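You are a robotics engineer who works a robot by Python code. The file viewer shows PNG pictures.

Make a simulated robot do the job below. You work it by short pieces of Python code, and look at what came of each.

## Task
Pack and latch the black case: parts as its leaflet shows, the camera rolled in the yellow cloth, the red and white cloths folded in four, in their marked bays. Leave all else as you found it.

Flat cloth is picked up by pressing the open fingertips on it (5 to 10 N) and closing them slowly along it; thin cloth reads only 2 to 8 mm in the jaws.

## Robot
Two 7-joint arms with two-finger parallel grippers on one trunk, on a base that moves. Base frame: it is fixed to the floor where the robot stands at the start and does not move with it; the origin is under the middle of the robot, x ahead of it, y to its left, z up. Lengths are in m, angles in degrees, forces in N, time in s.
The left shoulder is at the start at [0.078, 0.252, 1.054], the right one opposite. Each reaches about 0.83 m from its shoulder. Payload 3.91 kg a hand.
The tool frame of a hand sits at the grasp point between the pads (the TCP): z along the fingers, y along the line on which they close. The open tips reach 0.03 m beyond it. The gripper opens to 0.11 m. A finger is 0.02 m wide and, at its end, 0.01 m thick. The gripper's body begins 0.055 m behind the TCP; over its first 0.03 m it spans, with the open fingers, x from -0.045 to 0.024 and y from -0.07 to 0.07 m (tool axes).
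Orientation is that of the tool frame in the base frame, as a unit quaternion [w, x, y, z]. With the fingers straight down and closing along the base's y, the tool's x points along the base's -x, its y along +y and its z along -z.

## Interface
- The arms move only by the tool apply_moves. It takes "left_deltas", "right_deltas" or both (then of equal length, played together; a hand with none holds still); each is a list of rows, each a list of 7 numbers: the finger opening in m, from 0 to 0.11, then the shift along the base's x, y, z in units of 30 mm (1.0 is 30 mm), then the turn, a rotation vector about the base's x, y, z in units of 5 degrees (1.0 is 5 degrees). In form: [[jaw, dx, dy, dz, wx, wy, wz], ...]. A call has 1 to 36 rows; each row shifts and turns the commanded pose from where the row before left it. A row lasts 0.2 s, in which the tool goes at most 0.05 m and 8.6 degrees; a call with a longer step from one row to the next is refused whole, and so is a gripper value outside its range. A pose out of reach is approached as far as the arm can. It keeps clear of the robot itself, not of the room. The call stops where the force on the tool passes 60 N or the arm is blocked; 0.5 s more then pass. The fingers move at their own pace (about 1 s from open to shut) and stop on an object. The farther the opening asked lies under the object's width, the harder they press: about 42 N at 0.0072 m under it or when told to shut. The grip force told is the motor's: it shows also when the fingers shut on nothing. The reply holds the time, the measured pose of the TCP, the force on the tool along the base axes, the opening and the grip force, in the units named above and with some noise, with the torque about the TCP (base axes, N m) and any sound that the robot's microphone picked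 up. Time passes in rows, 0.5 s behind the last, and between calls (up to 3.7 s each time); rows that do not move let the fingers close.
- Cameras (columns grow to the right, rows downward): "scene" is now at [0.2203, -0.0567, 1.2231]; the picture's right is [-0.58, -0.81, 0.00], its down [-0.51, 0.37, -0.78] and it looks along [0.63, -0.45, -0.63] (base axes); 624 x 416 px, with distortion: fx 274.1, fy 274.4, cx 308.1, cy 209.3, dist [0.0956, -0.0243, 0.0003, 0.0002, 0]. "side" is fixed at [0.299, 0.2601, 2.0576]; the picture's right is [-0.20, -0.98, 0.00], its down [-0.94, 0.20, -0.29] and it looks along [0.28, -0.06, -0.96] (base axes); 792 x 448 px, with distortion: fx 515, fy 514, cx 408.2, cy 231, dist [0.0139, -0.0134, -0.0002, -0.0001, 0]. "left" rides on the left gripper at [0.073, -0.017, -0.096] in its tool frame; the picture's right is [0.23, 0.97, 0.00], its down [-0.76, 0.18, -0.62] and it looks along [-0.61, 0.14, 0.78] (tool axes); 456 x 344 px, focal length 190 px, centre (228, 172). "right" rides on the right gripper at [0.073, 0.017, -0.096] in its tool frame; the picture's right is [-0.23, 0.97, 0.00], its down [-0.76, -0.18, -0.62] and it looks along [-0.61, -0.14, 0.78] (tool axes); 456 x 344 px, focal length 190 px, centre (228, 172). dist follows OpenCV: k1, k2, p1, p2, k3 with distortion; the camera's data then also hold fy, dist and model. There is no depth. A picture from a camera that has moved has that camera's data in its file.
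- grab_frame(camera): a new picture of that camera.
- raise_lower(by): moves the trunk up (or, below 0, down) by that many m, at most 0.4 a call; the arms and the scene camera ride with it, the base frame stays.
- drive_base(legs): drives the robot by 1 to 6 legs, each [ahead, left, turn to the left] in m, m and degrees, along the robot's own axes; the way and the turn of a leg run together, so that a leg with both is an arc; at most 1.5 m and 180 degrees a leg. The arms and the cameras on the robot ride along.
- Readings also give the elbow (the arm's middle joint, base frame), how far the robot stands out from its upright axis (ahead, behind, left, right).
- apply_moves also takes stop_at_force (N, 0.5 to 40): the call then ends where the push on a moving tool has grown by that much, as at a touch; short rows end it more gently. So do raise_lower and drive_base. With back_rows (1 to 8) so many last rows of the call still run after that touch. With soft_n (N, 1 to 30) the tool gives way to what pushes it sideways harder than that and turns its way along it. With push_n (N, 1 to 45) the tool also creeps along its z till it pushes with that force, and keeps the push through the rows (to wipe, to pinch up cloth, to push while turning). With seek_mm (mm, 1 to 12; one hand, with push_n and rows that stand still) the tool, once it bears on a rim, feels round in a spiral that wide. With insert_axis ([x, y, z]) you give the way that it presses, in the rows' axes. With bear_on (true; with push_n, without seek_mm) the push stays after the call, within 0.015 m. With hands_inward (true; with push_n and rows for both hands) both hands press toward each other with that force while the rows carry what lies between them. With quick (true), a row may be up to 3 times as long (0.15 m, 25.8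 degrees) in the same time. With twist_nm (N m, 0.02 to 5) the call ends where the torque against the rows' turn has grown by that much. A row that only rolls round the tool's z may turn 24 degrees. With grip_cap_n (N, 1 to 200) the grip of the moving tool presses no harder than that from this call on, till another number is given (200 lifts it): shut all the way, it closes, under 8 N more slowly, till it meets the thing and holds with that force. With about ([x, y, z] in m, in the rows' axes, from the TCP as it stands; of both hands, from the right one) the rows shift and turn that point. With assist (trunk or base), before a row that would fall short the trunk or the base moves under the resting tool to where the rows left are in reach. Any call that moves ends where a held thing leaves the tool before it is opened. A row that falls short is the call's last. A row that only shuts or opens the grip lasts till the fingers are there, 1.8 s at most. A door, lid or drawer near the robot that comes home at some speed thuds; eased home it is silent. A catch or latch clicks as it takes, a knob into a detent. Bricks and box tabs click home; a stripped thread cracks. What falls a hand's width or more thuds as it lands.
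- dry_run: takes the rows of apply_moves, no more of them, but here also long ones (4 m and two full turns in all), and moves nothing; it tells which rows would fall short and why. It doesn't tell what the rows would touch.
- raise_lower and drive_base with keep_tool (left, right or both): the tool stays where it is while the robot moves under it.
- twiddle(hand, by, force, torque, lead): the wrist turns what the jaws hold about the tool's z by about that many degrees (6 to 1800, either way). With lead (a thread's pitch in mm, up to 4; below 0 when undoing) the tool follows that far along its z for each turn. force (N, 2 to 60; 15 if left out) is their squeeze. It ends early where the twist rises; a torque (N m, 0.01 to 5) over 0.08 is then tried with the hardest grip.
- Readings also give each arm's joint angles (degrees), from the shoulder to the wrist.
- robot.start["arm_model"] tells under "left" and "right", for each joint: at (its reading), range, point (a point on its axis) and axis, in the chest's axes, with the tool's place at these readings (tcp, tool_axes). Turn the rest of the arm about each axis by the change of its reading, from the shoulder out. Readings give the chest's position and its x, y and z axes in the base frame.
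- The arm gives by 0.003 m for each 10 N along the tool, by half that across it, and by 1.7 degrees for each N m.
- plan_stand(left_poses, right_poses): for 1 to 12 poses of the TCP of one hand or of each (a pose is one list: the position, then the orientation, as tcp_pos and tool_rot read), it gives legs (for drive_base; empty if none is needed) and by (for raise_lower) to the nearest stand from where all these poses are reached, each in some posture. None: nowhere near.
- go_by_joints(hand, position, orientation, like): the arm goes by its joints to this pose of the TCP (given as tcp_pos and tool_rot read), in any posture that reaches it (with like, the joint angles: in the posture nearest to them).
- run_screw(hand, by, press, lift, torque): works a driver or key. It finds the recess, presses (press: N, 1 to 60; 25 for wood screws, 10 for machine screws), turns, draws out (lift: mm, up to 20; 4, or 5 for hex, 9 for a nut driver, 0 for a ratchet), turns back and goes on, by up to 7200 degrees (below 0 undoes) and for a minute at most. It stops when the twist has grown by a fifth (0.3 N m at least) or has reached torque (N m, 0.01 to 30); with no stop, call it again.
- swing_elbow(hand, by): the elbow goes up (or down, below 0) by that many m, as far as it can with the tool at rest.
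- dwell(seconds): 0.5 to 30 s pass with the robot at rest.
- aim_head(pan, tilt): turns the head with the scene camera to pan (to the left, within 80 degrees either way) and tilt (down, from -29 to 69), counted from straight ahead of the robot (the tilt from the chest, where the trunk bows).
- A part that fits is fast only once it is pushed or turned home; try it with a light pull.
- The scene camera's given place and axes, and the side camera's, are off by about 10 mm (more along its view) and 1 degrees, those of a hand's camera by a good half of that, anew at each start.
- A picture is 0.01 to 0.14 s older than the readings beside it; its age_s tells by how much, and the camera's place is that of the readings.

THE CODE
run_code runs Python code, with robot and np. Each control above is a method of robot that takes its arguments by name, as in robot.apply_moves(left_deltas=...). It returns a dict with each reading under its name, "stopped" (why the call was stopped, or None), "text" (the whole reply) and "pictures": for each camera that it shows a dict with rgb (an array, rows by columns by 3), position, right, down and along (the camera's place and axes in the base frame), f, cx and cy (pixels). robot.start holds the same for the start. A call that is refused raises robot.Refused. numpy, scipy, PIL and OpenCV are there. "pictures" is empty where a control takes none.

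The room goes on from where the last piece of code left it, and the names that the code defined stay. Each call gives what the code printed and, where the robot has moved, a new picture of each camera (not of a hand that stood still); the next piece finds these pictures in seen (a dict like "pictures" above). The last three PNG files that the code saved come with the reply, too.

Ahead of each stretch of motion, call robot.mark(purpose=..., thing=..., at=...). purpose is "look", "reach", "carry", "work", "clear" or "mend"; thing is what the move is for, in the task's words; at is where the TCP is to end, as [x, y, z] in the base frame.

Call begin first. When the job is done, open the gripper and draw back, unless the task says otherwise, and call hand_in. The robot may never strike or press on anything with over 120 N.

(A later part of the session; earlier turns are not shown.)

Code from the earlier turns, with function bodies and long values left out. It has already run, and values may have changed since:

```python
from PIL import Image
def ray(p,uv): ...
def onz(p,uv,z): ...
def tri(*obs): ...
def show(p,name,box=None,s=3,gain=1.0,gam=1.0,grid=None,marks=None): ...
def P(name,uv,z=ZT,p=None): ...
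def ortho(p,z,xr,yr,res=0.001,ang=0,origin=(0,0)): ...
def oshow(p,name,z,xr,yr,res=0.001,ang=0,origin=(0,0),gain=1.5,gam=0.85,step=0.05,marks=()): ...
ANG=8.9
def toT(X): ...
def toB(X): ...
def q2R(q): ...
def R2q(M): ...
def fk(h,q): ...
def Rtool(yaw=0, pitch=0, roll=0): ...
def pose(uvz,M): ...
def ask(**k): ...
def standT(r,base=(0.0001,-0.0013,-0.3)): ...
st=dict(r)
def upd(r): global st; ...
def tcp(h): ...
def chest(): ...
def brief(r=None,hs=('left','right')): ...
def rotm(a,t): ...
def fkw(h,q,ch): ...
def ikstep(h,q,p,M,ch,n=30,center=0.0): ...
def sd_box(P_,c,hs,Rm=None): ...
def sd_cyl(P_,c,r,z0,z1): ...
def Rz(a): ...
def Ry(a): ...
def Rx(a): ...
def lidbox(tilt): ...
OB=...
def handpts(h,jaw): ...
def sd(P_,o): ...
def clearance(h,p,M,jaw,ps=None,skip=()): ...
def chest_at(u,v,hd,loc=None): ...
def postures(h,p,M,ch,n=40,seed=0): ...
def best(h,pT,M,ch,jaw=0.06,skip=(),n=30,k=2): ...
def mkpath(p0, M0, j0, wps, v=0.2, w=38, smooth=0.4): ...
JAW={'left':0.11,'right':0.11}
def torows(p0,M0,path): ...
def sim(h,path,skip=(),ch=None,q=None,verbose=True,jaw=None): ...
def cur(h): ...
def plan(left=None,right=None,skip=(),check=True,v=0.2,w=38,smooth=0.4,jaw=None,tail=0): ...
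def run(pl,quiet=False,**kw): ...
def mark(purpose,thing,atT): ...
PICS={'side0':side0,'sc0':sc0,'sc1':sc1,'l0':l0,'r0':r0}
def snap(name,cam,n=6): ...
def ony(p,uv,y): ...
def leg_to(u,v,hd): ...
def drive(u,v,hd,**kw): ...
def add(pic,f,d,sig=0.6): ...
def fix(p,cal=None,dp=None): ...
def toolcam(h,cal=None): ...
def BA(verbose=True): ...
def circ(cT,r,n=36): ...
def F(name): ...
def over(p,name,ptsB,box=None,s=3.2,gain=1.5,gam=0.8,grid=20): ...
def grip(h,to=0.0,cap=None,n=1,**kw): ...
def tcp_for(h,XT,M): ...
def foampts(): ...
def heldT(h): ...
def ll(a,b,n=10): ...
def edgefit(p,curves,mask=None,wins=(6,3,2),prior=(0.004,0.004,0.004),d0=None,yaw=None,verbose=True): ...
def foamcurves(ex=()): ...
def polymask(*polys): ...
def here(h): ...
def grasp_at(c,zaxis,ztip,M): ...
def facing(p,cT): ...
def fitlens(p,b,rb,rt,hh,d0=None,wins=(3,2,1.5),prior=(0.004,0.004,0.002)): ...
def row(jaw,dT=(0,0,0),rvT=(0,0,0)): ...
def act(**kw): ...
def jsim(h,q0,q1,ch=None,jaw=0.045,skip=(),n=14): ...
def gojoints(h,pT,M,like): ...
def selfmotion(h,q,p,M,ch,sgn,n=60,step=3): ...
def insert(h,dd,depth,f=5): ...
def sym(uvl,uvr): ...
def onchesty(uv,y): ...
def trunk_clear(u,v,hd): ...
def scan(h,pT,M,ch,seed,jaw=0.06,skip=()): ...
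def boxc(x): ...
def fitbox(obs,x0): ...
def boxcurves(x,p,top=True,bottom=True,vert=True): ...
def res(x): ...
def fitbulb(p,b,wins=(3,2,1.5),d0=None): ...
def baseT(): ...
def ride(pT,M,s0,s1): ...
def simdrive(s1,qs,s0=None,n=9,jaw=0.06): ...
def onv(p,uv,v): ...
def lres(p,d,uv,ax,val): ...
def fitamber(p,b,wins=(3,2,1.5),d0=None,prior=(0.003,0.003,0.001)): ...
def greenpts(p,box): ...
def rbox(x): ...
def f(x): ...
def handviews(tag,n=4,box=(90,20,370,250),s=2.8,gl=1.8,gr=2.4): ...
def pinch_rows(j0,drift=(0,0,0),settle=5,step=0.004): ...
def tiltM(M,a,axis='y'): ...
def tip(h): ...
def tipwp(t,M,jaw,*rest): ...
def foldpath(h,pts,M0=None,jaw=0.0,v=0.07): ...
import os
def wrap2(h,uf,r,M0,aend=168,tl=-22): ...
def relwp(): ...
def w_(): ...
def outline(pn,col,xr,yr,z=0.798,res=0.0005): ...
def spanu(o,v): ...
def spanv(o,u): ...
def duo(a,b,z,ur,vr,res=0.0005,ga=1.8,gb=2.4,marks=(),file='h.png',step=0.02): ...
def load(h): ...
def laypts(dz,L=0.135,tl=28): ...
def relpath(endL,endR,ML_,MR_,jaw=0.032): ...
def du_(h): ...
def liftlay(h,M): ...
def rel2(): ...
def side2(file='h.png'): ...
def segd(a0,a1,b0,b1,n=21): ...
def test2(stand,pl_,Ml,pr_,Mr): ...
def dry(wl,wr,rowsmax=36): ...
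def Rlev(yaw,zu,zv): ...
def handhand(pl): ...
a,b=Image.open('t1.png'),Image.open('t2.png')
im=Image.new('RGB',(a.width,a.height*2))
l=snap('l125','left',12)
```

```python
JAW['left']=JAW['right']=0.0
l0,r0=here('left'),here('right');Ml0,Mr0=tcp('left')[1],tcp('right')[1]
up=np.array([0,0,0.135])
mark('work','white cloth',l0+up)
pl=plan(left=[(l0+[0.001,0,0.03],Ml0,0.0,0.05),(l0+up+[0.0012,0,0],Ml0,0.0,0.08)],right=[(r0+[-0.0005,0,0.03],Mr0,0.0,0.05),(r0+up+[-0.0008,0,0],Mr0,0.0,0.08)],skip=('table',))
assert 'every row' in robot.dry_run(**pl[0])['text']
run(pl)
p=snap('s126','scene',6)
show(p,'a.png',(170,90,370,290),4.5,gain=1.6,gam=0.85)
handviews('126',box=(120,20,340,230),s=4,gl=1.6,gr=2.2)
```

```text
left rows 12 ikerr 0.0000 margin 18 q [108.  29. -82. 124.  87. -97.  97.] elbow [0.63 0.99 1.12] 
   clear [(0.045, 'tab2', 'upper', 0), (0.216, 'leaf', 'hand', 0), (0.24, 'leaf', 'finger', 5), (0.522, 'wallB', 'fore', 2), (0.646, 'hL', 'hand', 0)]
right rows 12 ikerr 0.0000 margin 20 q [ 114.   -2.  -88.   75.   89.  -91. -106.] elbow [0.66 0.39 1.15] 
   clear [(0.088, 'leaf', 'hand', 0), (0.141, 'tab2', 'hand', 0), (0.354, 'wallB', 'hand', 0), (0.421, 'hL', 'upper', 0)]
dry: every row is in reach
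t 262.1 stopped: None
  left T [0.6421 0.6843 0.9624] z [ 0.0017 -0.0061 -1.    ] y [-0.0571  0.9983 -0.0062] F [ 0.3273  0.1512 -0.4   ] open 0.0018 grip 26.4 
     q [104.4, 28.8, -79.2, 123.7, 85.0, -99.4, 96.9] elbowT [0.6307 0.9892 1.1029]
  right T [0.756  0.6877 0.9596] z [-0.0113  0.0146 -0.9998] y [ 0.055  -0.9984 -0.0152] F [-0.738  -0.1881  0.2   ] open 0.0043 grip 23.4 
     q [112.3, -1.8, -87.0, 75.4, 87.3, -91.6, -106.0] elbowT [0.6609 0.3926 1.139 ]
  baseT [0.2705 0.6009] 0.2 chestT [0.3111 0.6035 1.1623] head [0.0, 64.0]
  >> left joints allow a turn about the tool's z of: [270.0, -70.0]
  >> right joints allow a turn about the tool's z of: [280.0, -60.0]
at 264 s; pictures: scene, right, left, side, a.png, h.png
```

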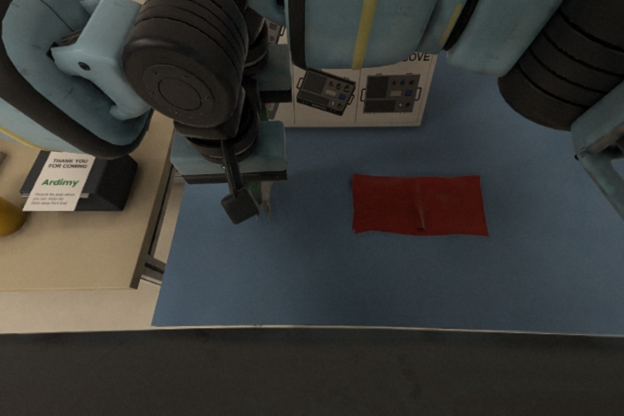

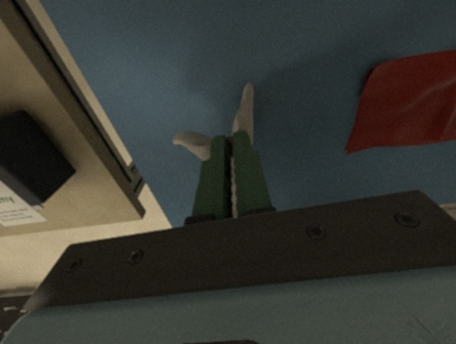

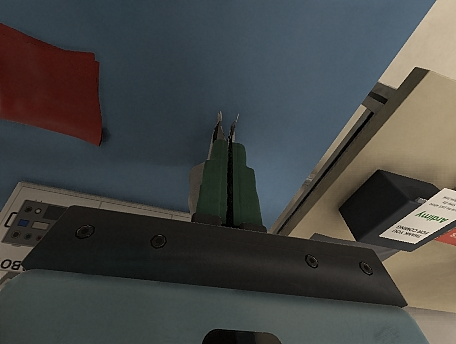

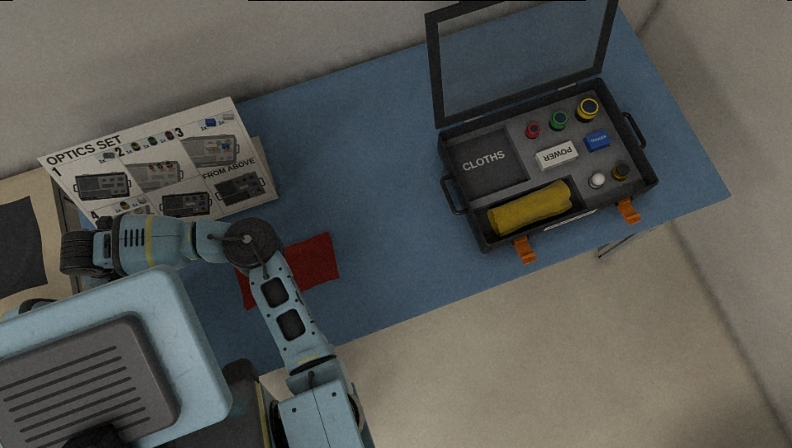

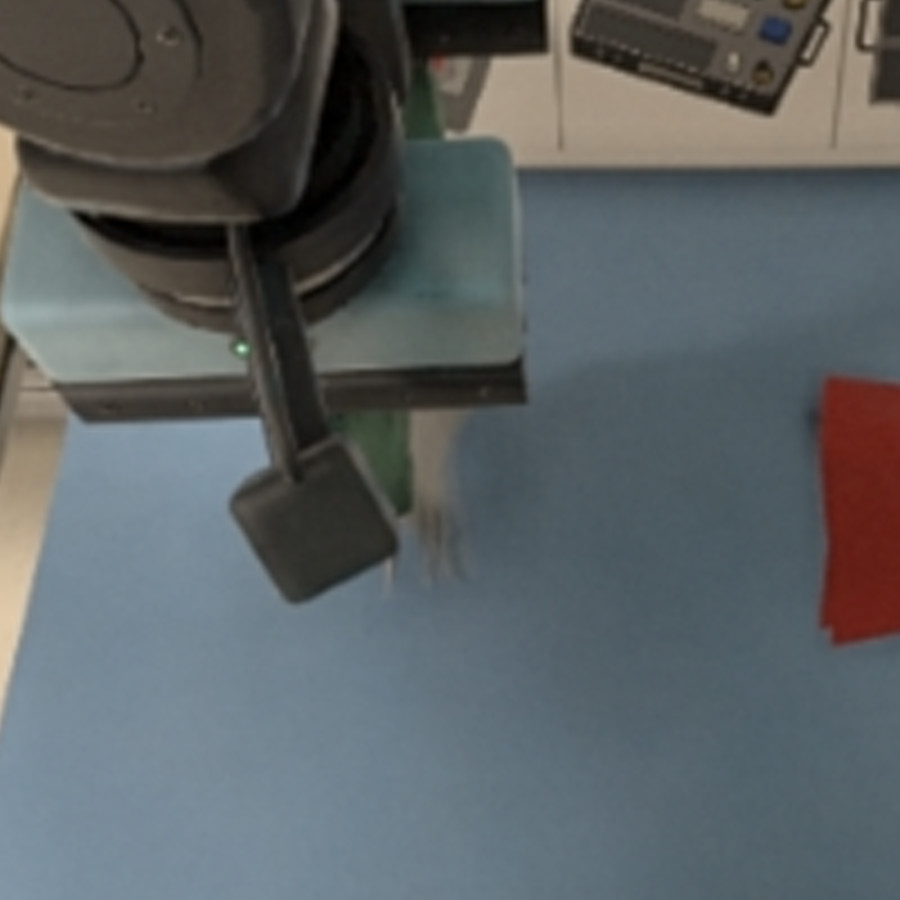

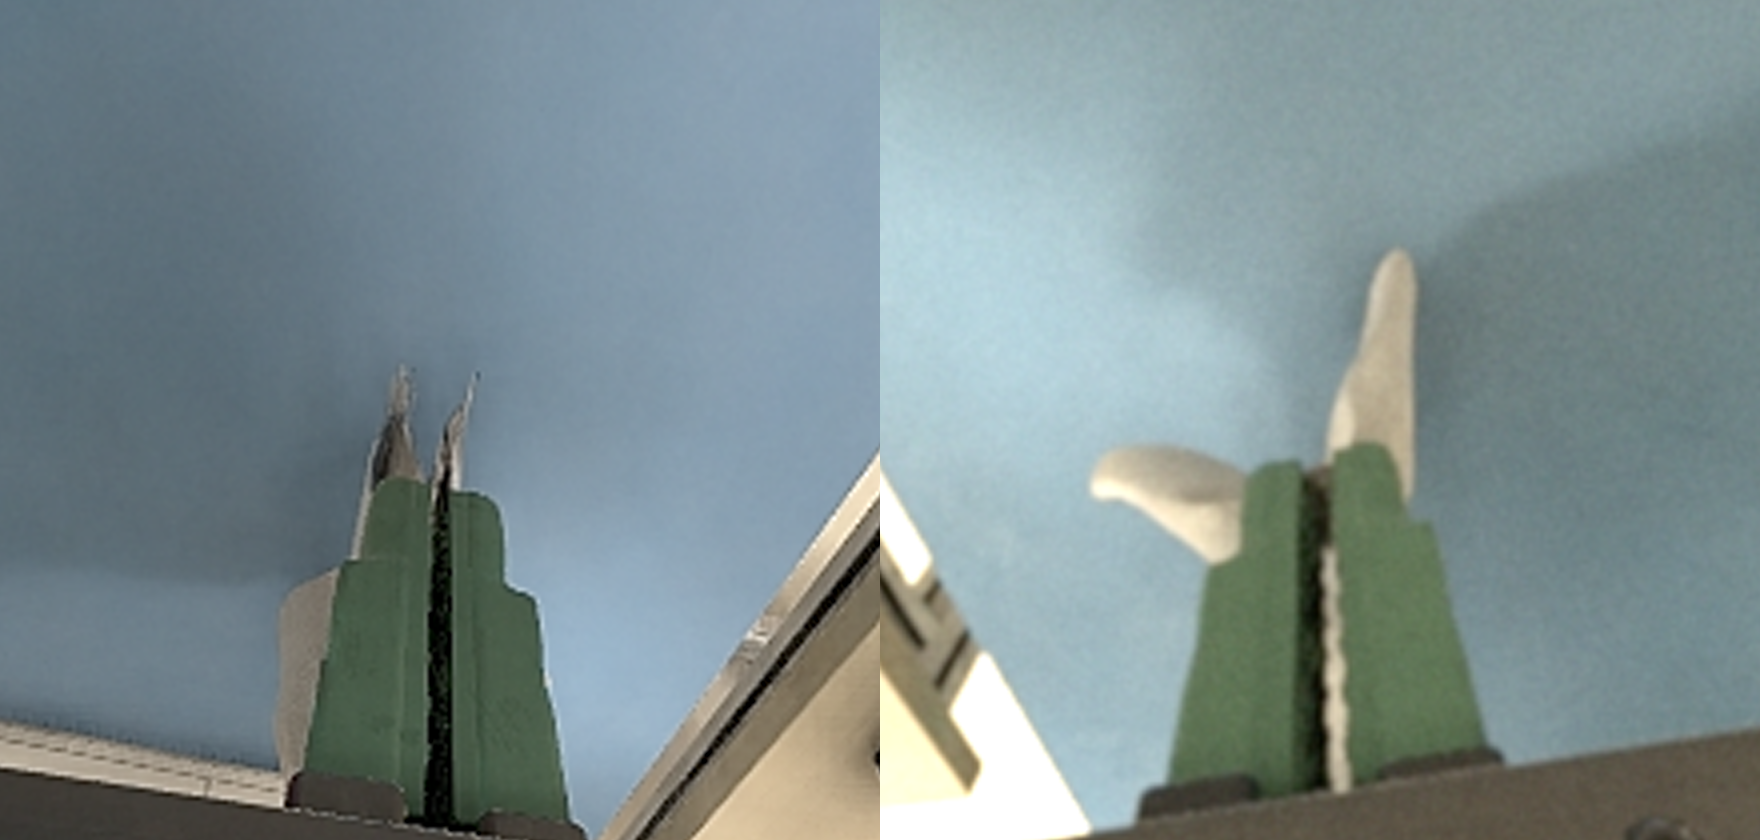

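```python
OFT={'left':np.array([0.001,0.001,0]),'right':np.array([0.0065,-0.004,0])}
def pairpath(c1,ang,n,zpre=None,slack=0.001,v=0.12):
    L,Rr=here('left')+OFT['left'],here('right')+OFT['right'];c0=(L+Rr)/2;d=(Rr-L)/2;d=d*(1-slack/2/np.linalg.norm(d))
    Ml,Mr=cur('left')[1],cur('right')[1];wl,wr=[],[]
    for s in np.arange(1,n+1)/n:
        Q=Rz(ang*s);c=c0+(np.array(c1)-c0)*s;T=abs(ang)/n/30
        wl.append((c-Q@d-OFT['left'],Q@Ml,0.0,9,T));wr.append((c+Q@d-OFT['right'],Q@Mr,0.0,9,T))
    return wl,wr
L,Rr=here('left')+OFT['left'],here('right')+OFT['right'];print(Rr-L,np.degrees(np.arctan2((Rr-L)[1],(Rr-L)[0])))
wl,wr=pairpath([0.74,0.60,1.07],-91,10)
print(wl[-1][0],wr[-1][0])
pl=plan(left=wl,right=wr);print(handhand(pl))
ql=sim('left',pl[1]['left'],verbose=False);qr=sim('right',pl[1]['right'],verbose=False)
simdrive((0.33,-0.171,0.0),{'left':ql,'right':qr},jaw=0.004,n=17)
```

```text
[ 0.1194 -0.0016 -0.0028] -0.7583332514337664
[0.7408 0.6582 1.0714] [0.7317 0.5448 1.0686]
left rows 18 ikerr 0.0000 margin 15 q [124.  21. -83.  97. 100. -99. -10.] elbow [0.65 0.95 1.21] 
   clear [(0.127, 'tab2', 'upper', 0), (0.137, 'table', 'finger', 0), (0.25, 'leaf', 'hand', 14), (0.268, 'leaf', 'finger', 0), (0.404, 'wallB', 'hand', 17)]
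right rows 18 ikerr 0.0000 margin 20 q [127.  23. -87. 101. 102. -95. -14.] elbow [0.64 0.25 1.22] 
   clear [(0.134, 'table', 'finger', 0), (0.166, 'leaf', 'hand', 0), (0.176, 'tab2', 'hand', 0), (0.184, 'leaf', 'finger', 4), (0.354, 'wallB', 'hand', 0)]
dry: every row is in reach
0.0026
drive {'trunk': (0.115, 'latchL', np.float64(1.0)), 'left': (0.083, 'lid', 'hand', np.float64(1.0)), 'right': (0.094, 'lid', 'hand', np.float64(1.0))}
at 264 s; pictures: scene, side
```

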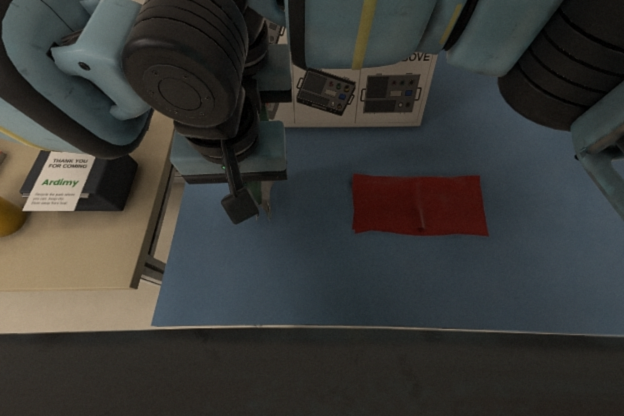

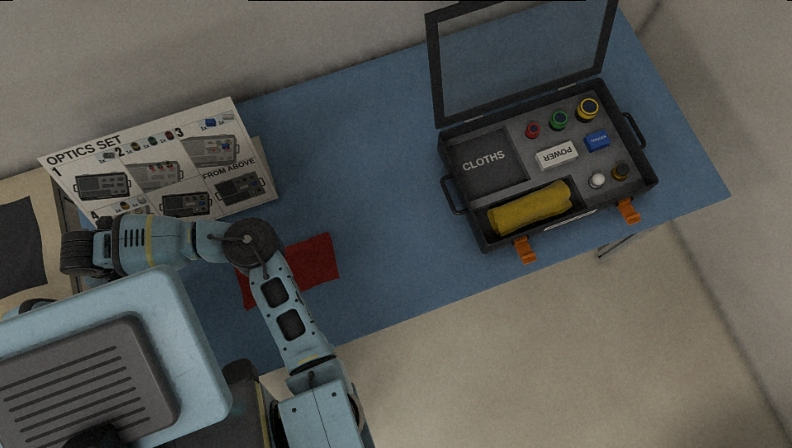

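```python
wl,wr=pairpath([0.74,0.60,1.07],-89.5,10,slack=0.002)
mark('carry','white cloth',[0.80,-0.171,1.07])
run(plan(left=wl,right=wr,check=False))
ok=st['left_opening']>0.001 and st['right_opening']>0.003
p=snap('s127','scene',4)
if ok:
    drive(0.33,-0.171,0.0)
p=snap('s128','scene',6)
handviews('128',box=(20,0,440,240),s=2.1,gl=1.8,gr=2.4)
show(PICS['s127'],'a.png',(200,60,420,260),4,gain=1.6,gam=0.85)
```

```text
t 267.6 stopped: None
  left T [0.7385 0.6577 1.0715] z [-0.0072 -0.0039 -1.    ] y [ 0.9973  0.0728 -0.0075] F [-0.0095 -0.707  -0.2   ] open 0.0018 grip 25.5 
     q [123.1, 20.9, -81.3, 97.4, 99.3, -100.2, -8.0] elbowT [0.6473 0.9463 1.201 ]
  right T [0.7344 0.5452 1.0687] z [ 0.0121  0.0164 -0.9998] y [-0.9981 -0.0599 -0.0131] F [-0.0369  0.4107  0.2   ] open 0.0018 grip 25.4 
     q [120.8, 22.1, -78.7, 100.0, 97.0, -101.2, -14.4] elbowT [0.6469 0.2538 1.19  ]
  baseT [0.2705 0.6008] 0.2 chestT [0.3115 0.6033 1.1613] head [0.0, 64.0]
  >> left joints allow a turn about the tool's z of: [160.0, -180.0]
  >> right joints allow a turn about the tool's z of: [190.0, -150.0]
at 268 s; pictures: scene, right, left, side, h.png, a.png
```

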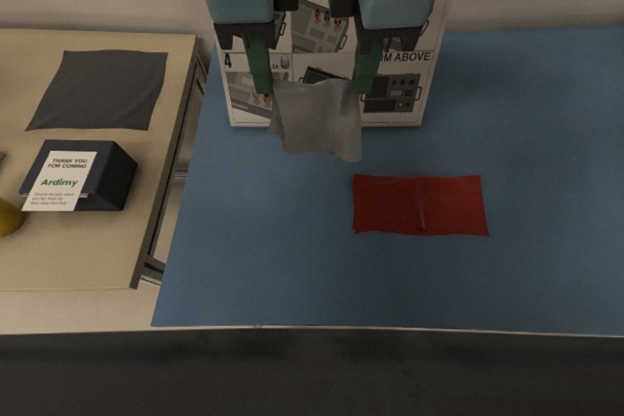

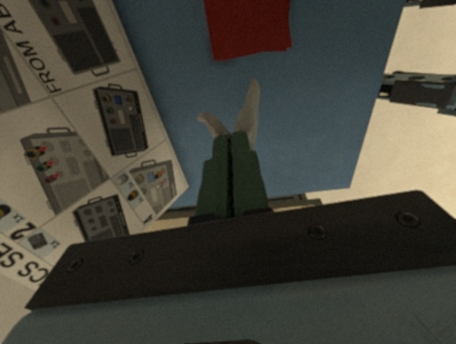

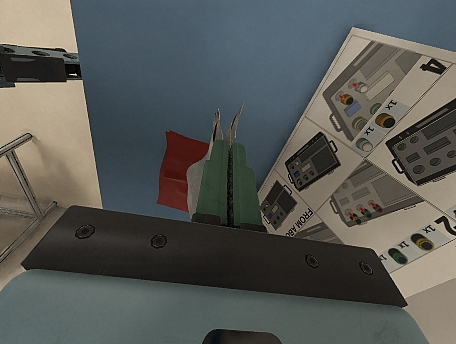

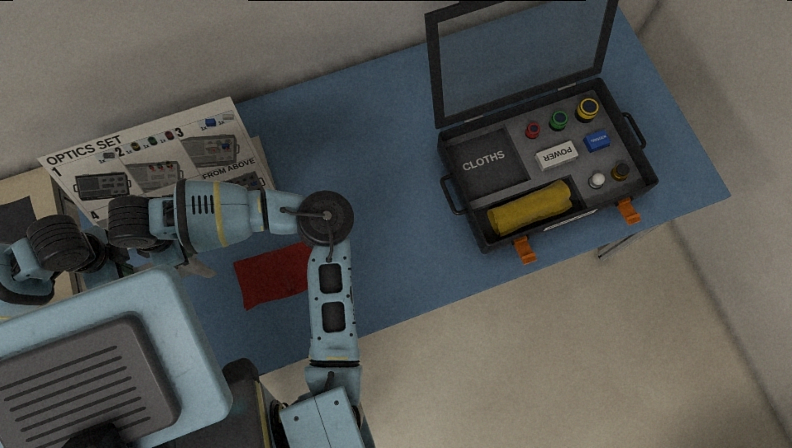

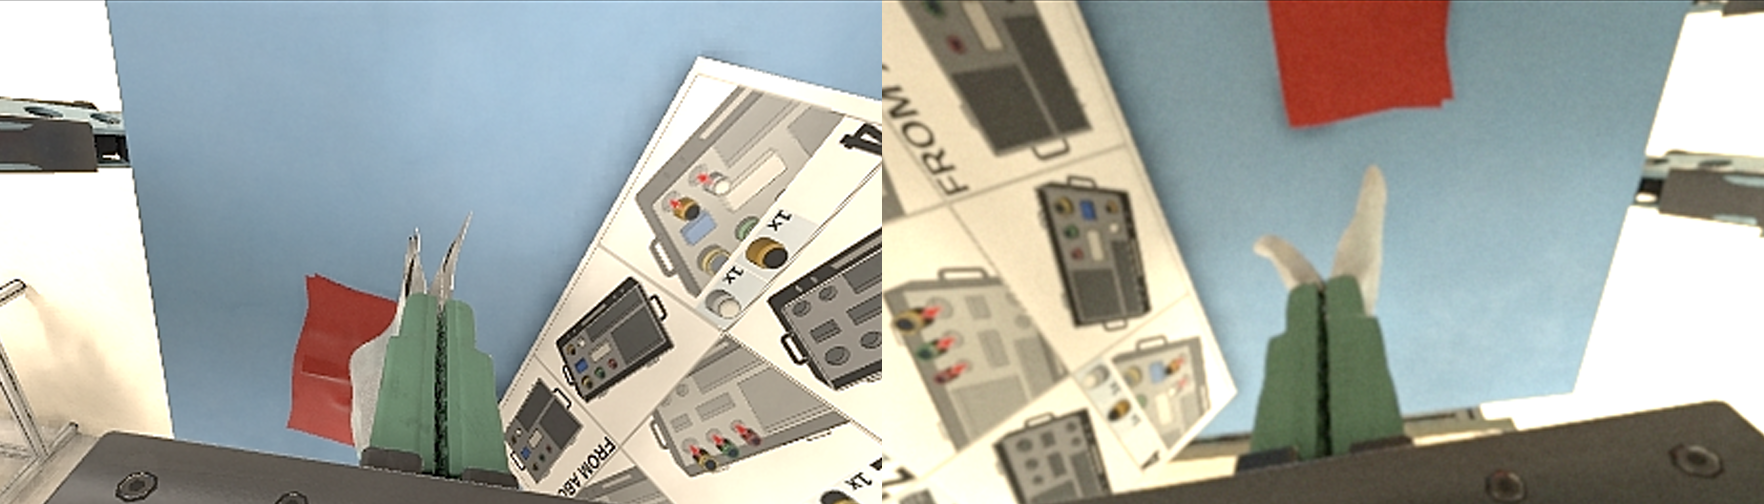

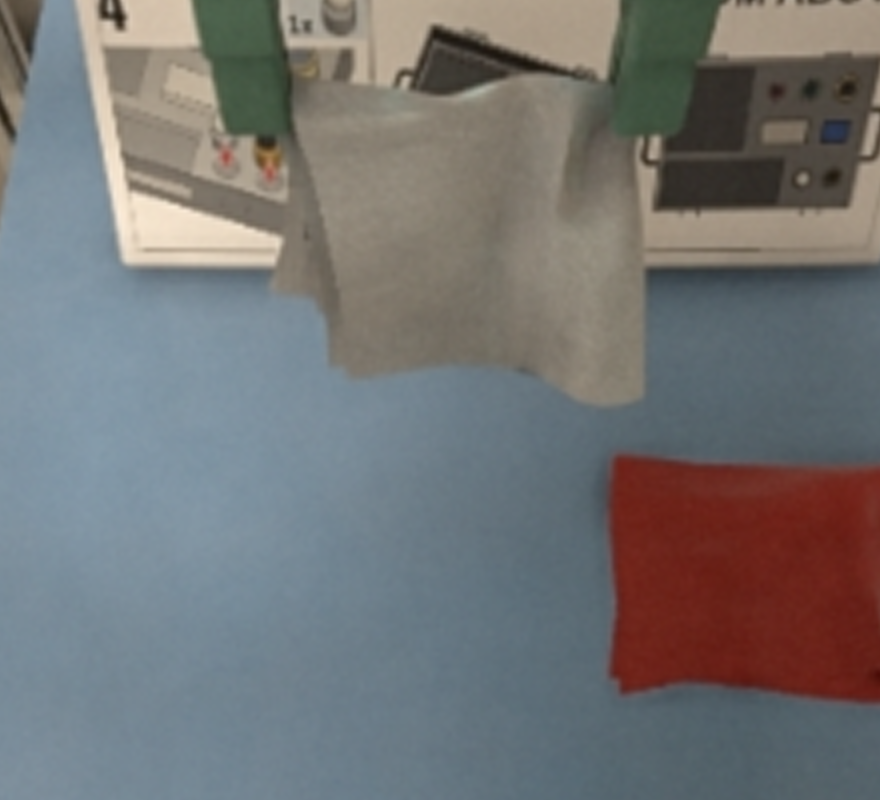

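```python
show(PICS['r128'],'a.png',(170,60,290,160),8,gain=2.2,gam=0.85,grid=10);show(PICS['l128'],'b.png',(170,90,290,220),7,gain=1.7,gam=0.85,grid=10)
show(PICS['s128'],'c.png',(240,60,400,175),7,gain=1.7,gam=0.85,grid=10)
print(tip('left'),tip('right'))
```

```text
[0.7391 0.6577 1.0414] [0.7337 0.5456 1.0386]
at 268 s; pictures: a.png, b.png, c.png
```

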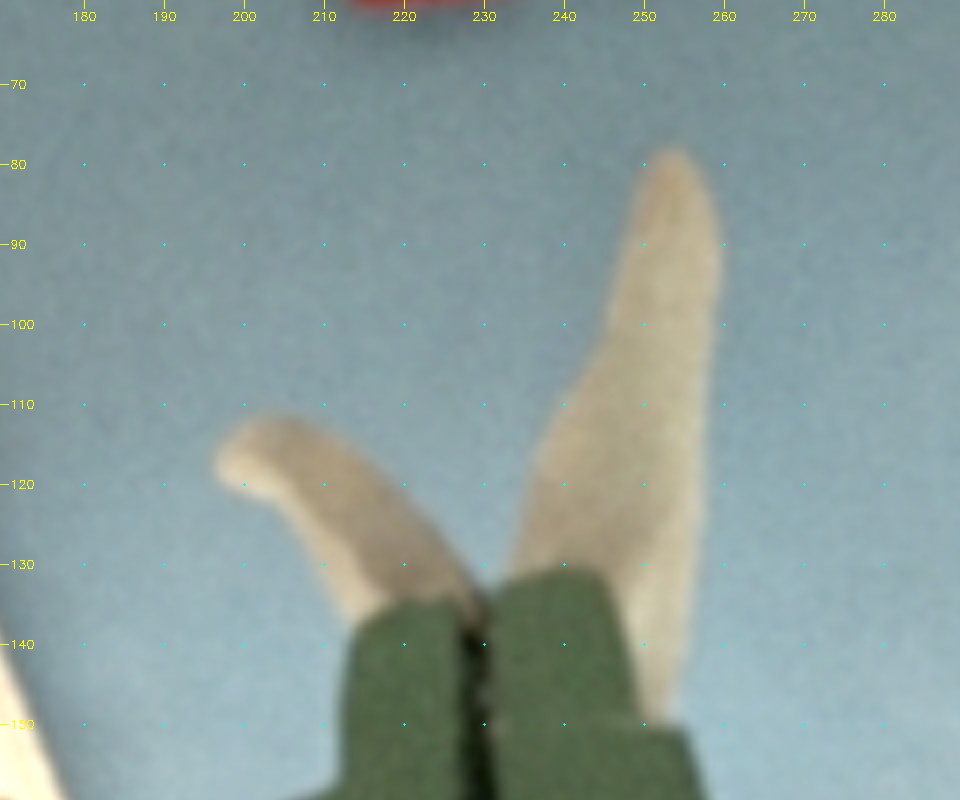

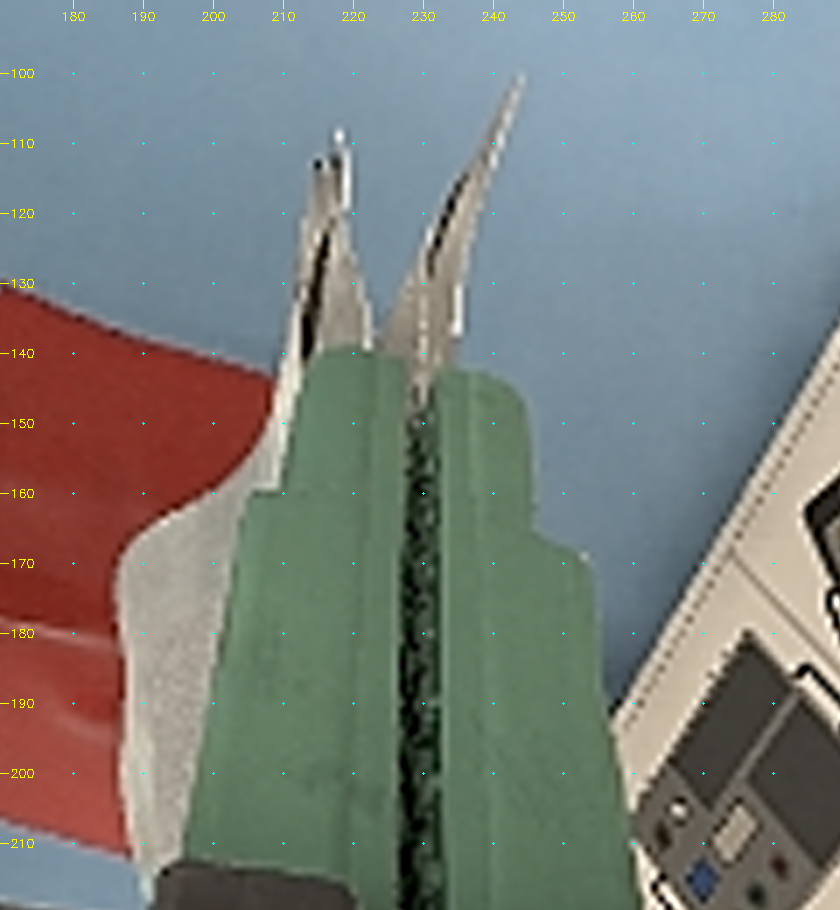

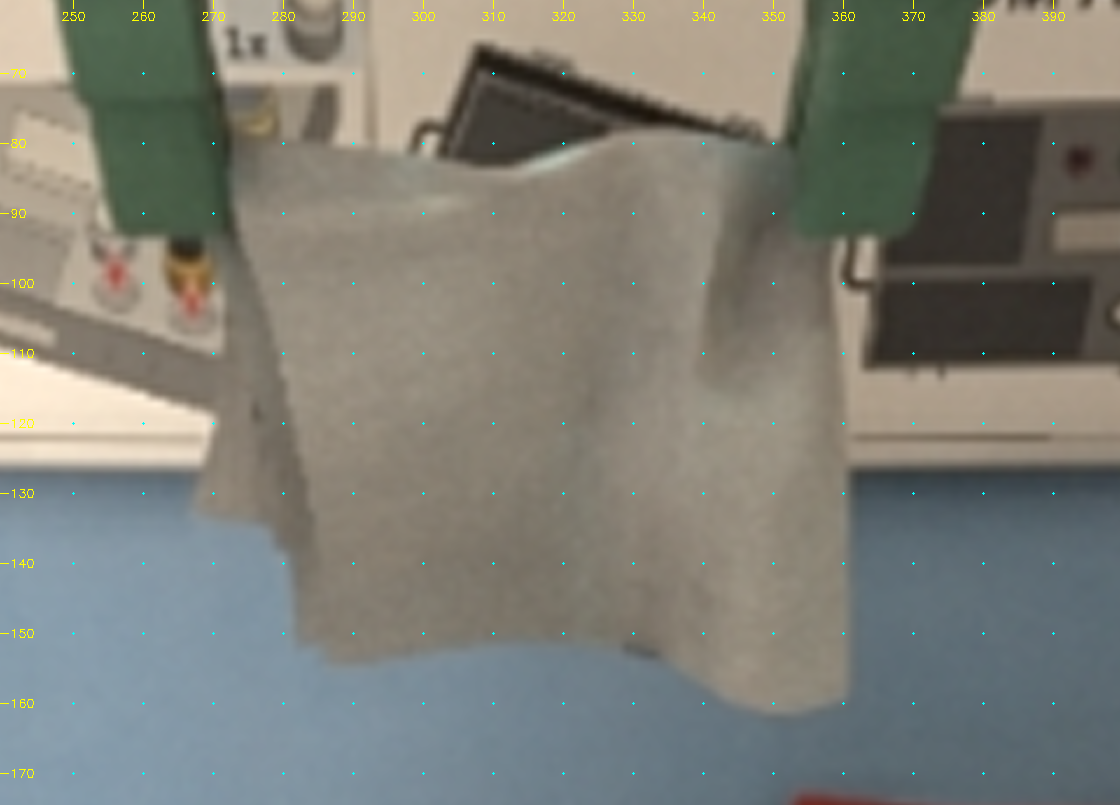

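```python
S,Lc,Rr_=F('s128'),F('l128'),F('r128')
for nm,obs in dict(nearR=((S,(358,160)),(Rr_,(254,79))),nearL=((S,(286,154)),(Lc,(215,112))),farL=((S,(267,133)),(Lc,(244,100)))).items():
    X,e=tri(*obs);print(nm,np.round(toT(X),4),e)
o,d=ray(Rr_,(198,117));o=toT(o);d=toT(d)
t0=tip('right')+[0,0.006,0.008]
ts=np.linspace(0.15,0.35,400);P_=o+ts[:,None]*d;i=np.argmin(abs(np.linalg.norm(P_-t0,axis=1)-0.118));print('farR',P_[i].round(4))
for uv in[(262,93),(361,93)]:print(np.round(toT(onz(S,uv,1.04)),4))
```

```text
nearR [0.7066 0.5307 0.9351] [0.0001, 0.0001]
nearL [0.7244 0.6406 0.9276] [0.001, 0.001]
farL [0.7522 0.67   0.9432] [0.0008, 0.0008]
farR [0.7777 0.5608 0.9378]
[0.7283 0.6607 1.04  ]
[0.7276 0.5427 1.04  ]
at 268 s; pictures: none, as the robot has not moved
```

```python
mark('carry','white cloth',[0.80,-0.171,1.07])
act(left_deltas=[row(0.0,(0,-0.002,0))],right_deltas=[row(0.0,(0,0.002,0))])
drive(0.335,-0.171,0.0)
p=snap('s129','scene',6)
handviews('129',box=(20,0,440,240),s=2.1,gl=1.8,gr=2.4)
oshow(F('s129'),'a.png',0.833,(0.54,0.92),(-0.40,-0.02),0.0005,ANG,step=0.02,gain=2.4)
```

```text
t 268.7 stopped: None
  left T [0.7385 0.6554 1.0712] z [-0.0071 -0.0011 -1.    ] y [ 0.9973  0.0728 -0.0072] F [-0.3119 -0.0524 -0.3   ] open 0.0018 grip 26.2 
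     q [123.1, 20.5, -81.3, 97.1, 99.3, -100.3, -7.8] elbowT [0.6479 0.9441 1.202 ]
  right T [0.7345 0.5472 1.0684] z [ 0.012   0.0136 -0.9998] y [-0.9981 -0.0599 -0.0128] F [ 0.0679 -0.2131 -0.2   ] open 0.0018 grip 25.2 
     q [120.8, 21.7, -78.7, 99.7, 97.0, -101.2, -14.3] elbowT [0.6474 0.2558 1.1901]
  baseT [0.2705 0.6008] 0.2 chestT [0.3115 0.6033 1.1613] head [0.0, 64.0]
  >> left joints allow a turn about the tool's z of: [160.0, -180.0]
  >> right joints allow a turn about the tool's z of: [190.0, -150.0]
leg [0.0631, -0.7719, -0.2]
t 276.0 stopped: None
  left T [ 0.7979 -0.1257  1.0712] z [-0.0073 -0.0039 -1.    ] y [ 0.9978  0.0656 -0.0075] F [-0.0833  0.1143 -0.4   ] open 0.0018 grip 26.3 
     q [123.1, 20.6, -81.3, 97.1, 99.3, -100.2, -7.8] elbowT [0.709  0.1644 1.202 ]
  right T [ 0.7923 -0.2341  1.0683] z [ 0.0107  0.015  -0.9998] y [-0.9985 -0.0528 -0.0115] F [ 0.2964 -0.0464  0.1   ] open 0.0018 grip 25.7 
     q [120.8, 21.7, -78.7, 99.8, 97.0, -101.2, -14.3] elbowT [ 0.7033 -0.5251  1.19  ]
  baseT [ 0.3255 -0.1738] -0.5 chestT [ 0.3701 -0.1736  1.1612] head [0.0, 64.0]
at 277 s; pictures: scene, right, left, side, h.png, a.png
```

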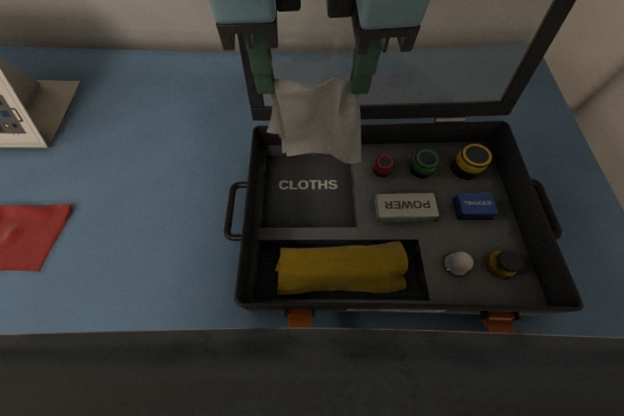

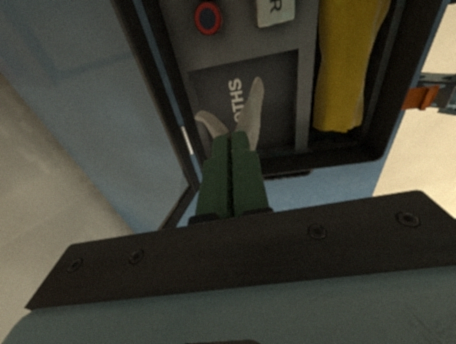

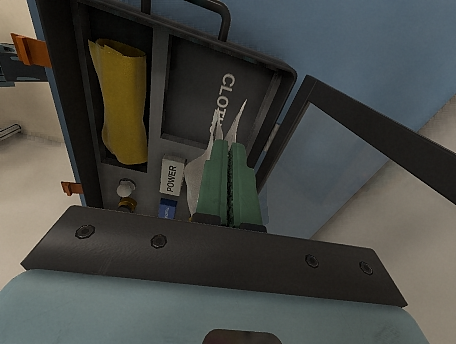

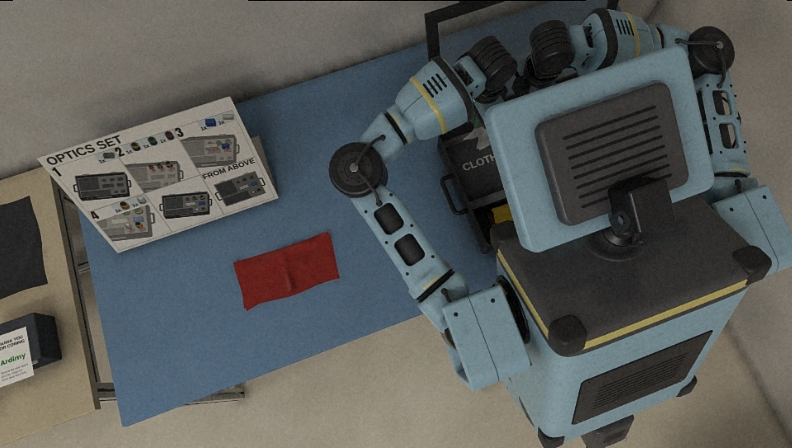

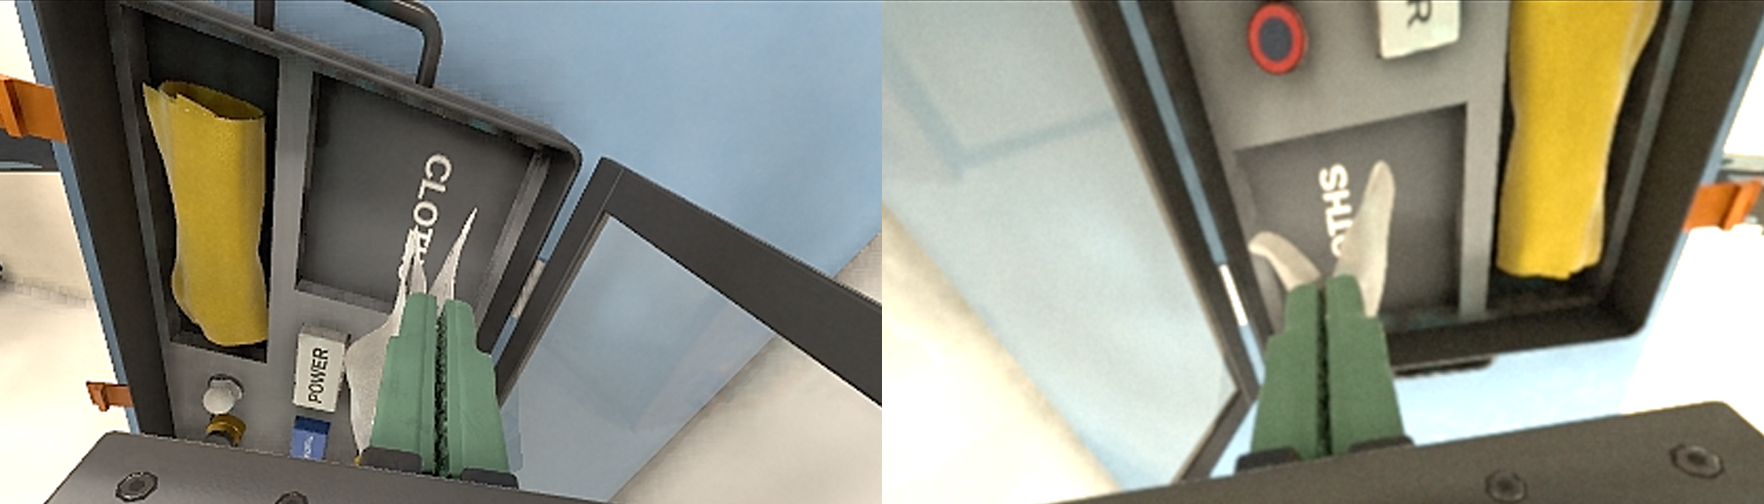

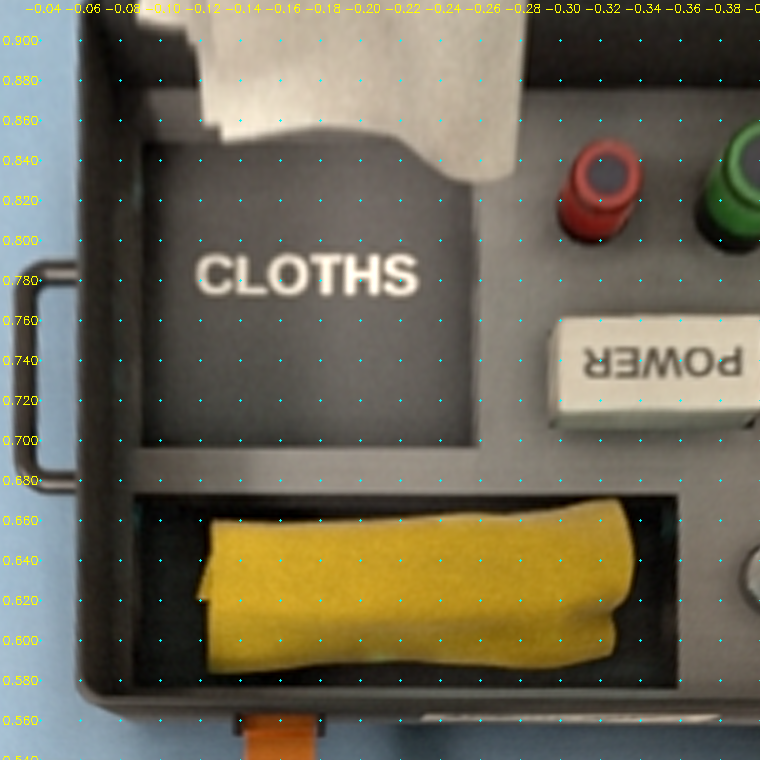

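```python
duo('l129','r129',0.833,(0.64,0.93),(-0.31,-0.03),res=0.0004,marks=[here('left')[:2],here('right')[:2]])
S,Lc,Rr_=F('s129'),F('l129'),F('r129')
show(PICS['l129'],'a.png',(220,40,340,180),7,gain=2.0,gam=0.8,grid=10)
show(PICS['s129'],'b.png',(230,70,330,150),9,gain=2.2,gam=0.8,grid=10)
```

```text
at 277 s; pictures: h.png, a.png, b.png
```

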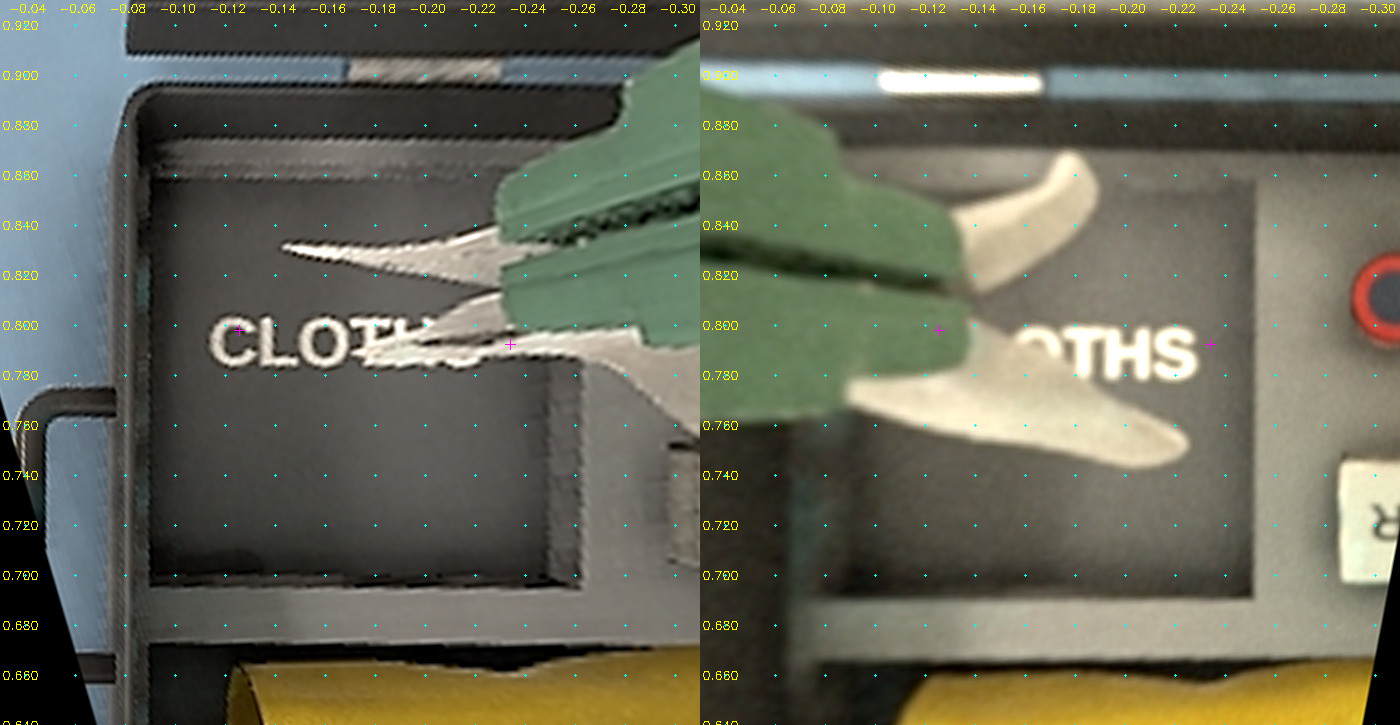

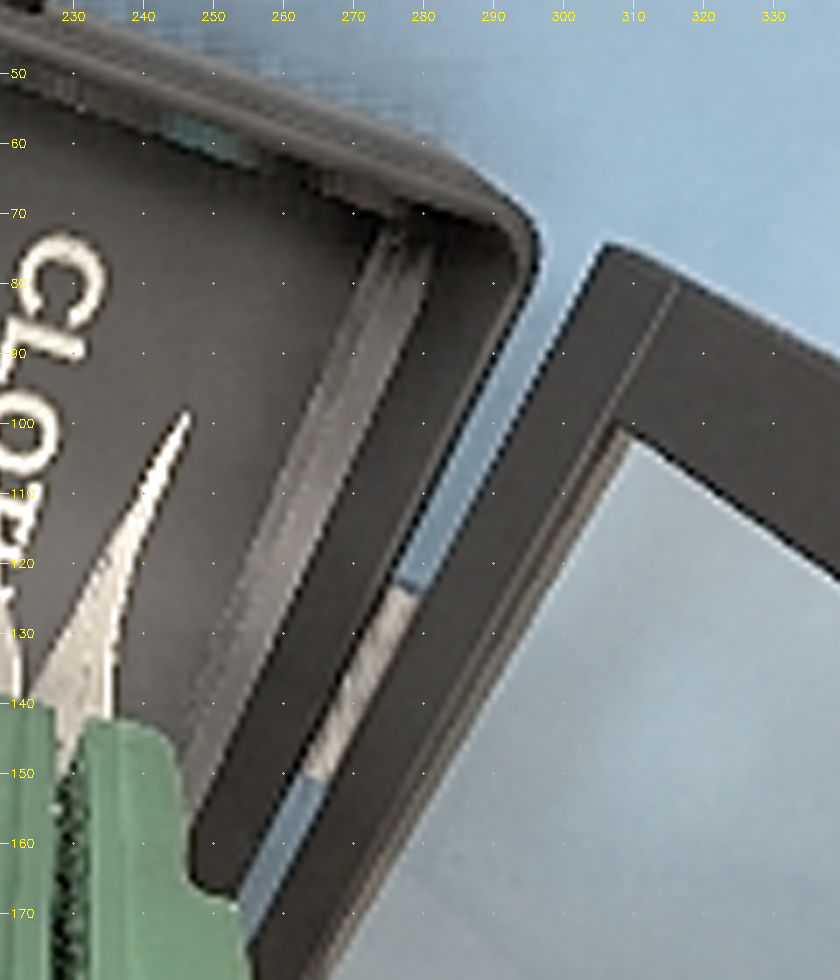

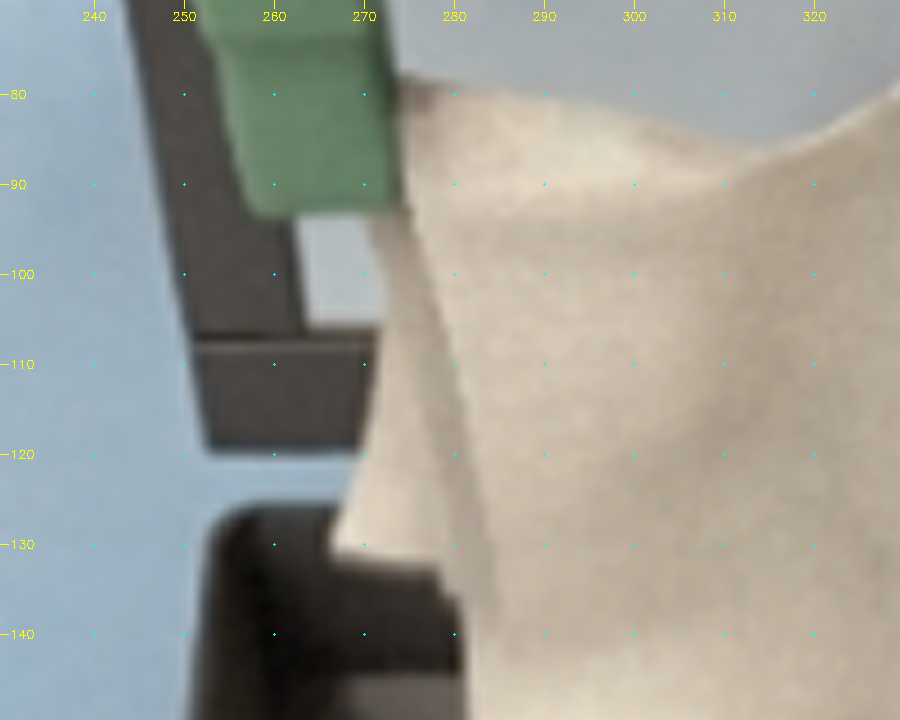

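```python
for nm,obs in dict(lidBL=((S,(252.8,119.8)),(Lc,(306,74))),winBL=((S,(263.5,105.7)),(Lc,(308.5,101)))).items():
    X,e=tri(*obs);print(nm,np.round(toT(X),4),e,sd(toT(X)[None],OB['lid']))
def baylay(floor=0.811,uend=0.722,dv=0.0,hl=0.102):
    tl,tr=tip('left'),tip('right');Ml,Mr=cur('left')[1],cur('right')[1]
    pts=[(0.812,floor+0.185,-10,0.10),(0.822,floor+0.15,-17,0.08),(0.854,floor+0.122,-20,0.06),(0.855,floor+hl,-20,0.04),(0.787,floor+hl,-20,0.06),(0.757,floor+0.084,-22,0.06),(0.736,floor+0.061,-24,0.06),(uend,floor+0.032,-26,0.05)]
    wl,wr=[],[]
    for u,z,a,v in pts:
        wl.append(tipwp([u-0.001,tl[1]+dv,z+0.0015],tiltM(Ml,a),0.0,v));wr.append(tipwp([u-0.006,tr[1]+dv,z-0.001],tiltM(Mr,a),0.0,v))
    return wl,wr
wl,wr=baylay(dv=0.008)
pl=plan(left=wl,right=wr,skip=('foam',),jaw=0.003,smooth=0.3);print(handhand(pl))
print(tip('left'),tip('right'))
```

```text
lidBL [ 0.8842 -0.0743  0.8931] [0.0006, 0.0006] [-0.0045]
winBL [ 0.8929 -0.0979  0.9185] [0.0014, 0.0014] [-0.0043]
left rows 27 ikerr 0.0000 margin 14 q [ 109.   22. -107.  130.   49.  -89.   27.] elbow [0.71 0.17 1.11] 
   clear [(0.024, 'wL', 'hand', 26), (0.025, 'lid', 'finger', 10), (0.03, 'wL', 'finger', 21), (0.035, 'hL', 'finger', 24), (0.038, 'wB', 'finger', 11)]
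right rows 27 ikerr 0.0000 margin 14 q [ 107.   21. -107.  130.   47.  -90.   21.] elbow [ 0.7  -0.52  1.1 ] 
   clear [(0.029, 'lid', 'finger', 10), (0.034, 'cam', 'finger', 26), (0.038, 'wB', 'finger', 10), (0.041, 'table', 'finger', 26), (0.043, 'wF', 'hand', 26)]
dry: every row is in reach
0.0016
[ 0.7976 -0.1258  1.0412] [ 0.7926 -0.2336  1.0383]
at 277 s; pictures: scene, side
```

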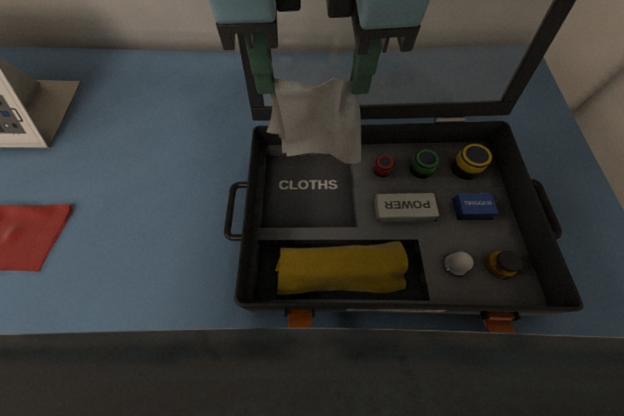

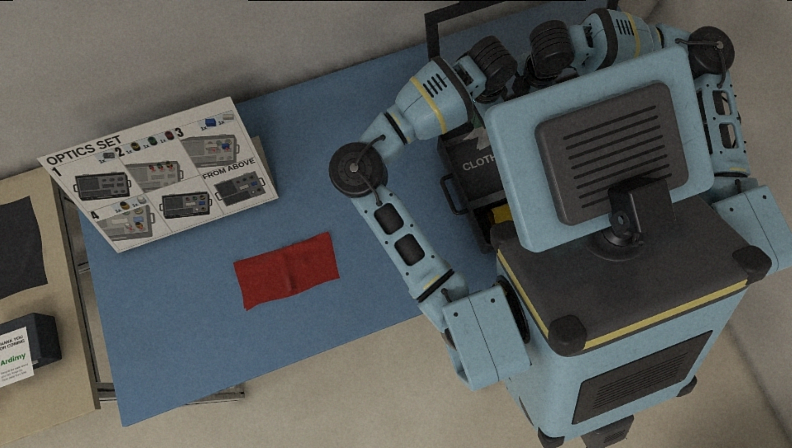

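```python
WL,WR=baylay(dv=0.008)
mark('carry','white cloth',WL[-1][0])
run(plan(left=WL[:5],right=WR[:5],check=False,smooth=0.3))
p=snap('s130','scene',6)
handviews('130',box=(110,20,350,220),s=3.6,gl=1.9,gr=2.5)
show(p,'a.png',(230,100,400,260),6,gain=1.8,gam=0.85)
```

```text
t 280.9 stopped: None
  left T [ 0.7753 -0.1179  0.9429] z [ 0.3331 -0.0051 -0.9429] y [0.9409 0.0668 0.332 ] F [-0.4416 -0.2345 -0.3   ] open 0.0018 grip 26.0 
     q [113.7, 25.6, -93.7, 119.1, 67.1, -88.1, 8.8] elbowT [0.7042 0.1915 1.1408]
  right T [ 0.7704 -0.2265  0.9405] z [ 0.3489  0.0108 -0.9371] y [-0.9355 -0.0557 -0.3489] F [-0.0988  0.0155  0.1   ] open 0.0018 grip 25.5 
     q [110.7, 24.0, -91.4, 119.2, 64.3, -90.2, 1.6] elbowT [ 0.7003 -0.5378  1.1261]
  baseT [ 0.3255 -0.1739] -0.5 chestT [ 0.3703 -0.1742  1.1602] head [0.0, 64.0]
  >> left joints allow a turn about the tool's z of: [190.0, -180.0]
  >> right joints allow a turn about the tool's z of: [190.0, -180.0]
at 281 s; pictures: scene, right, left, side, h.png, a.png
```

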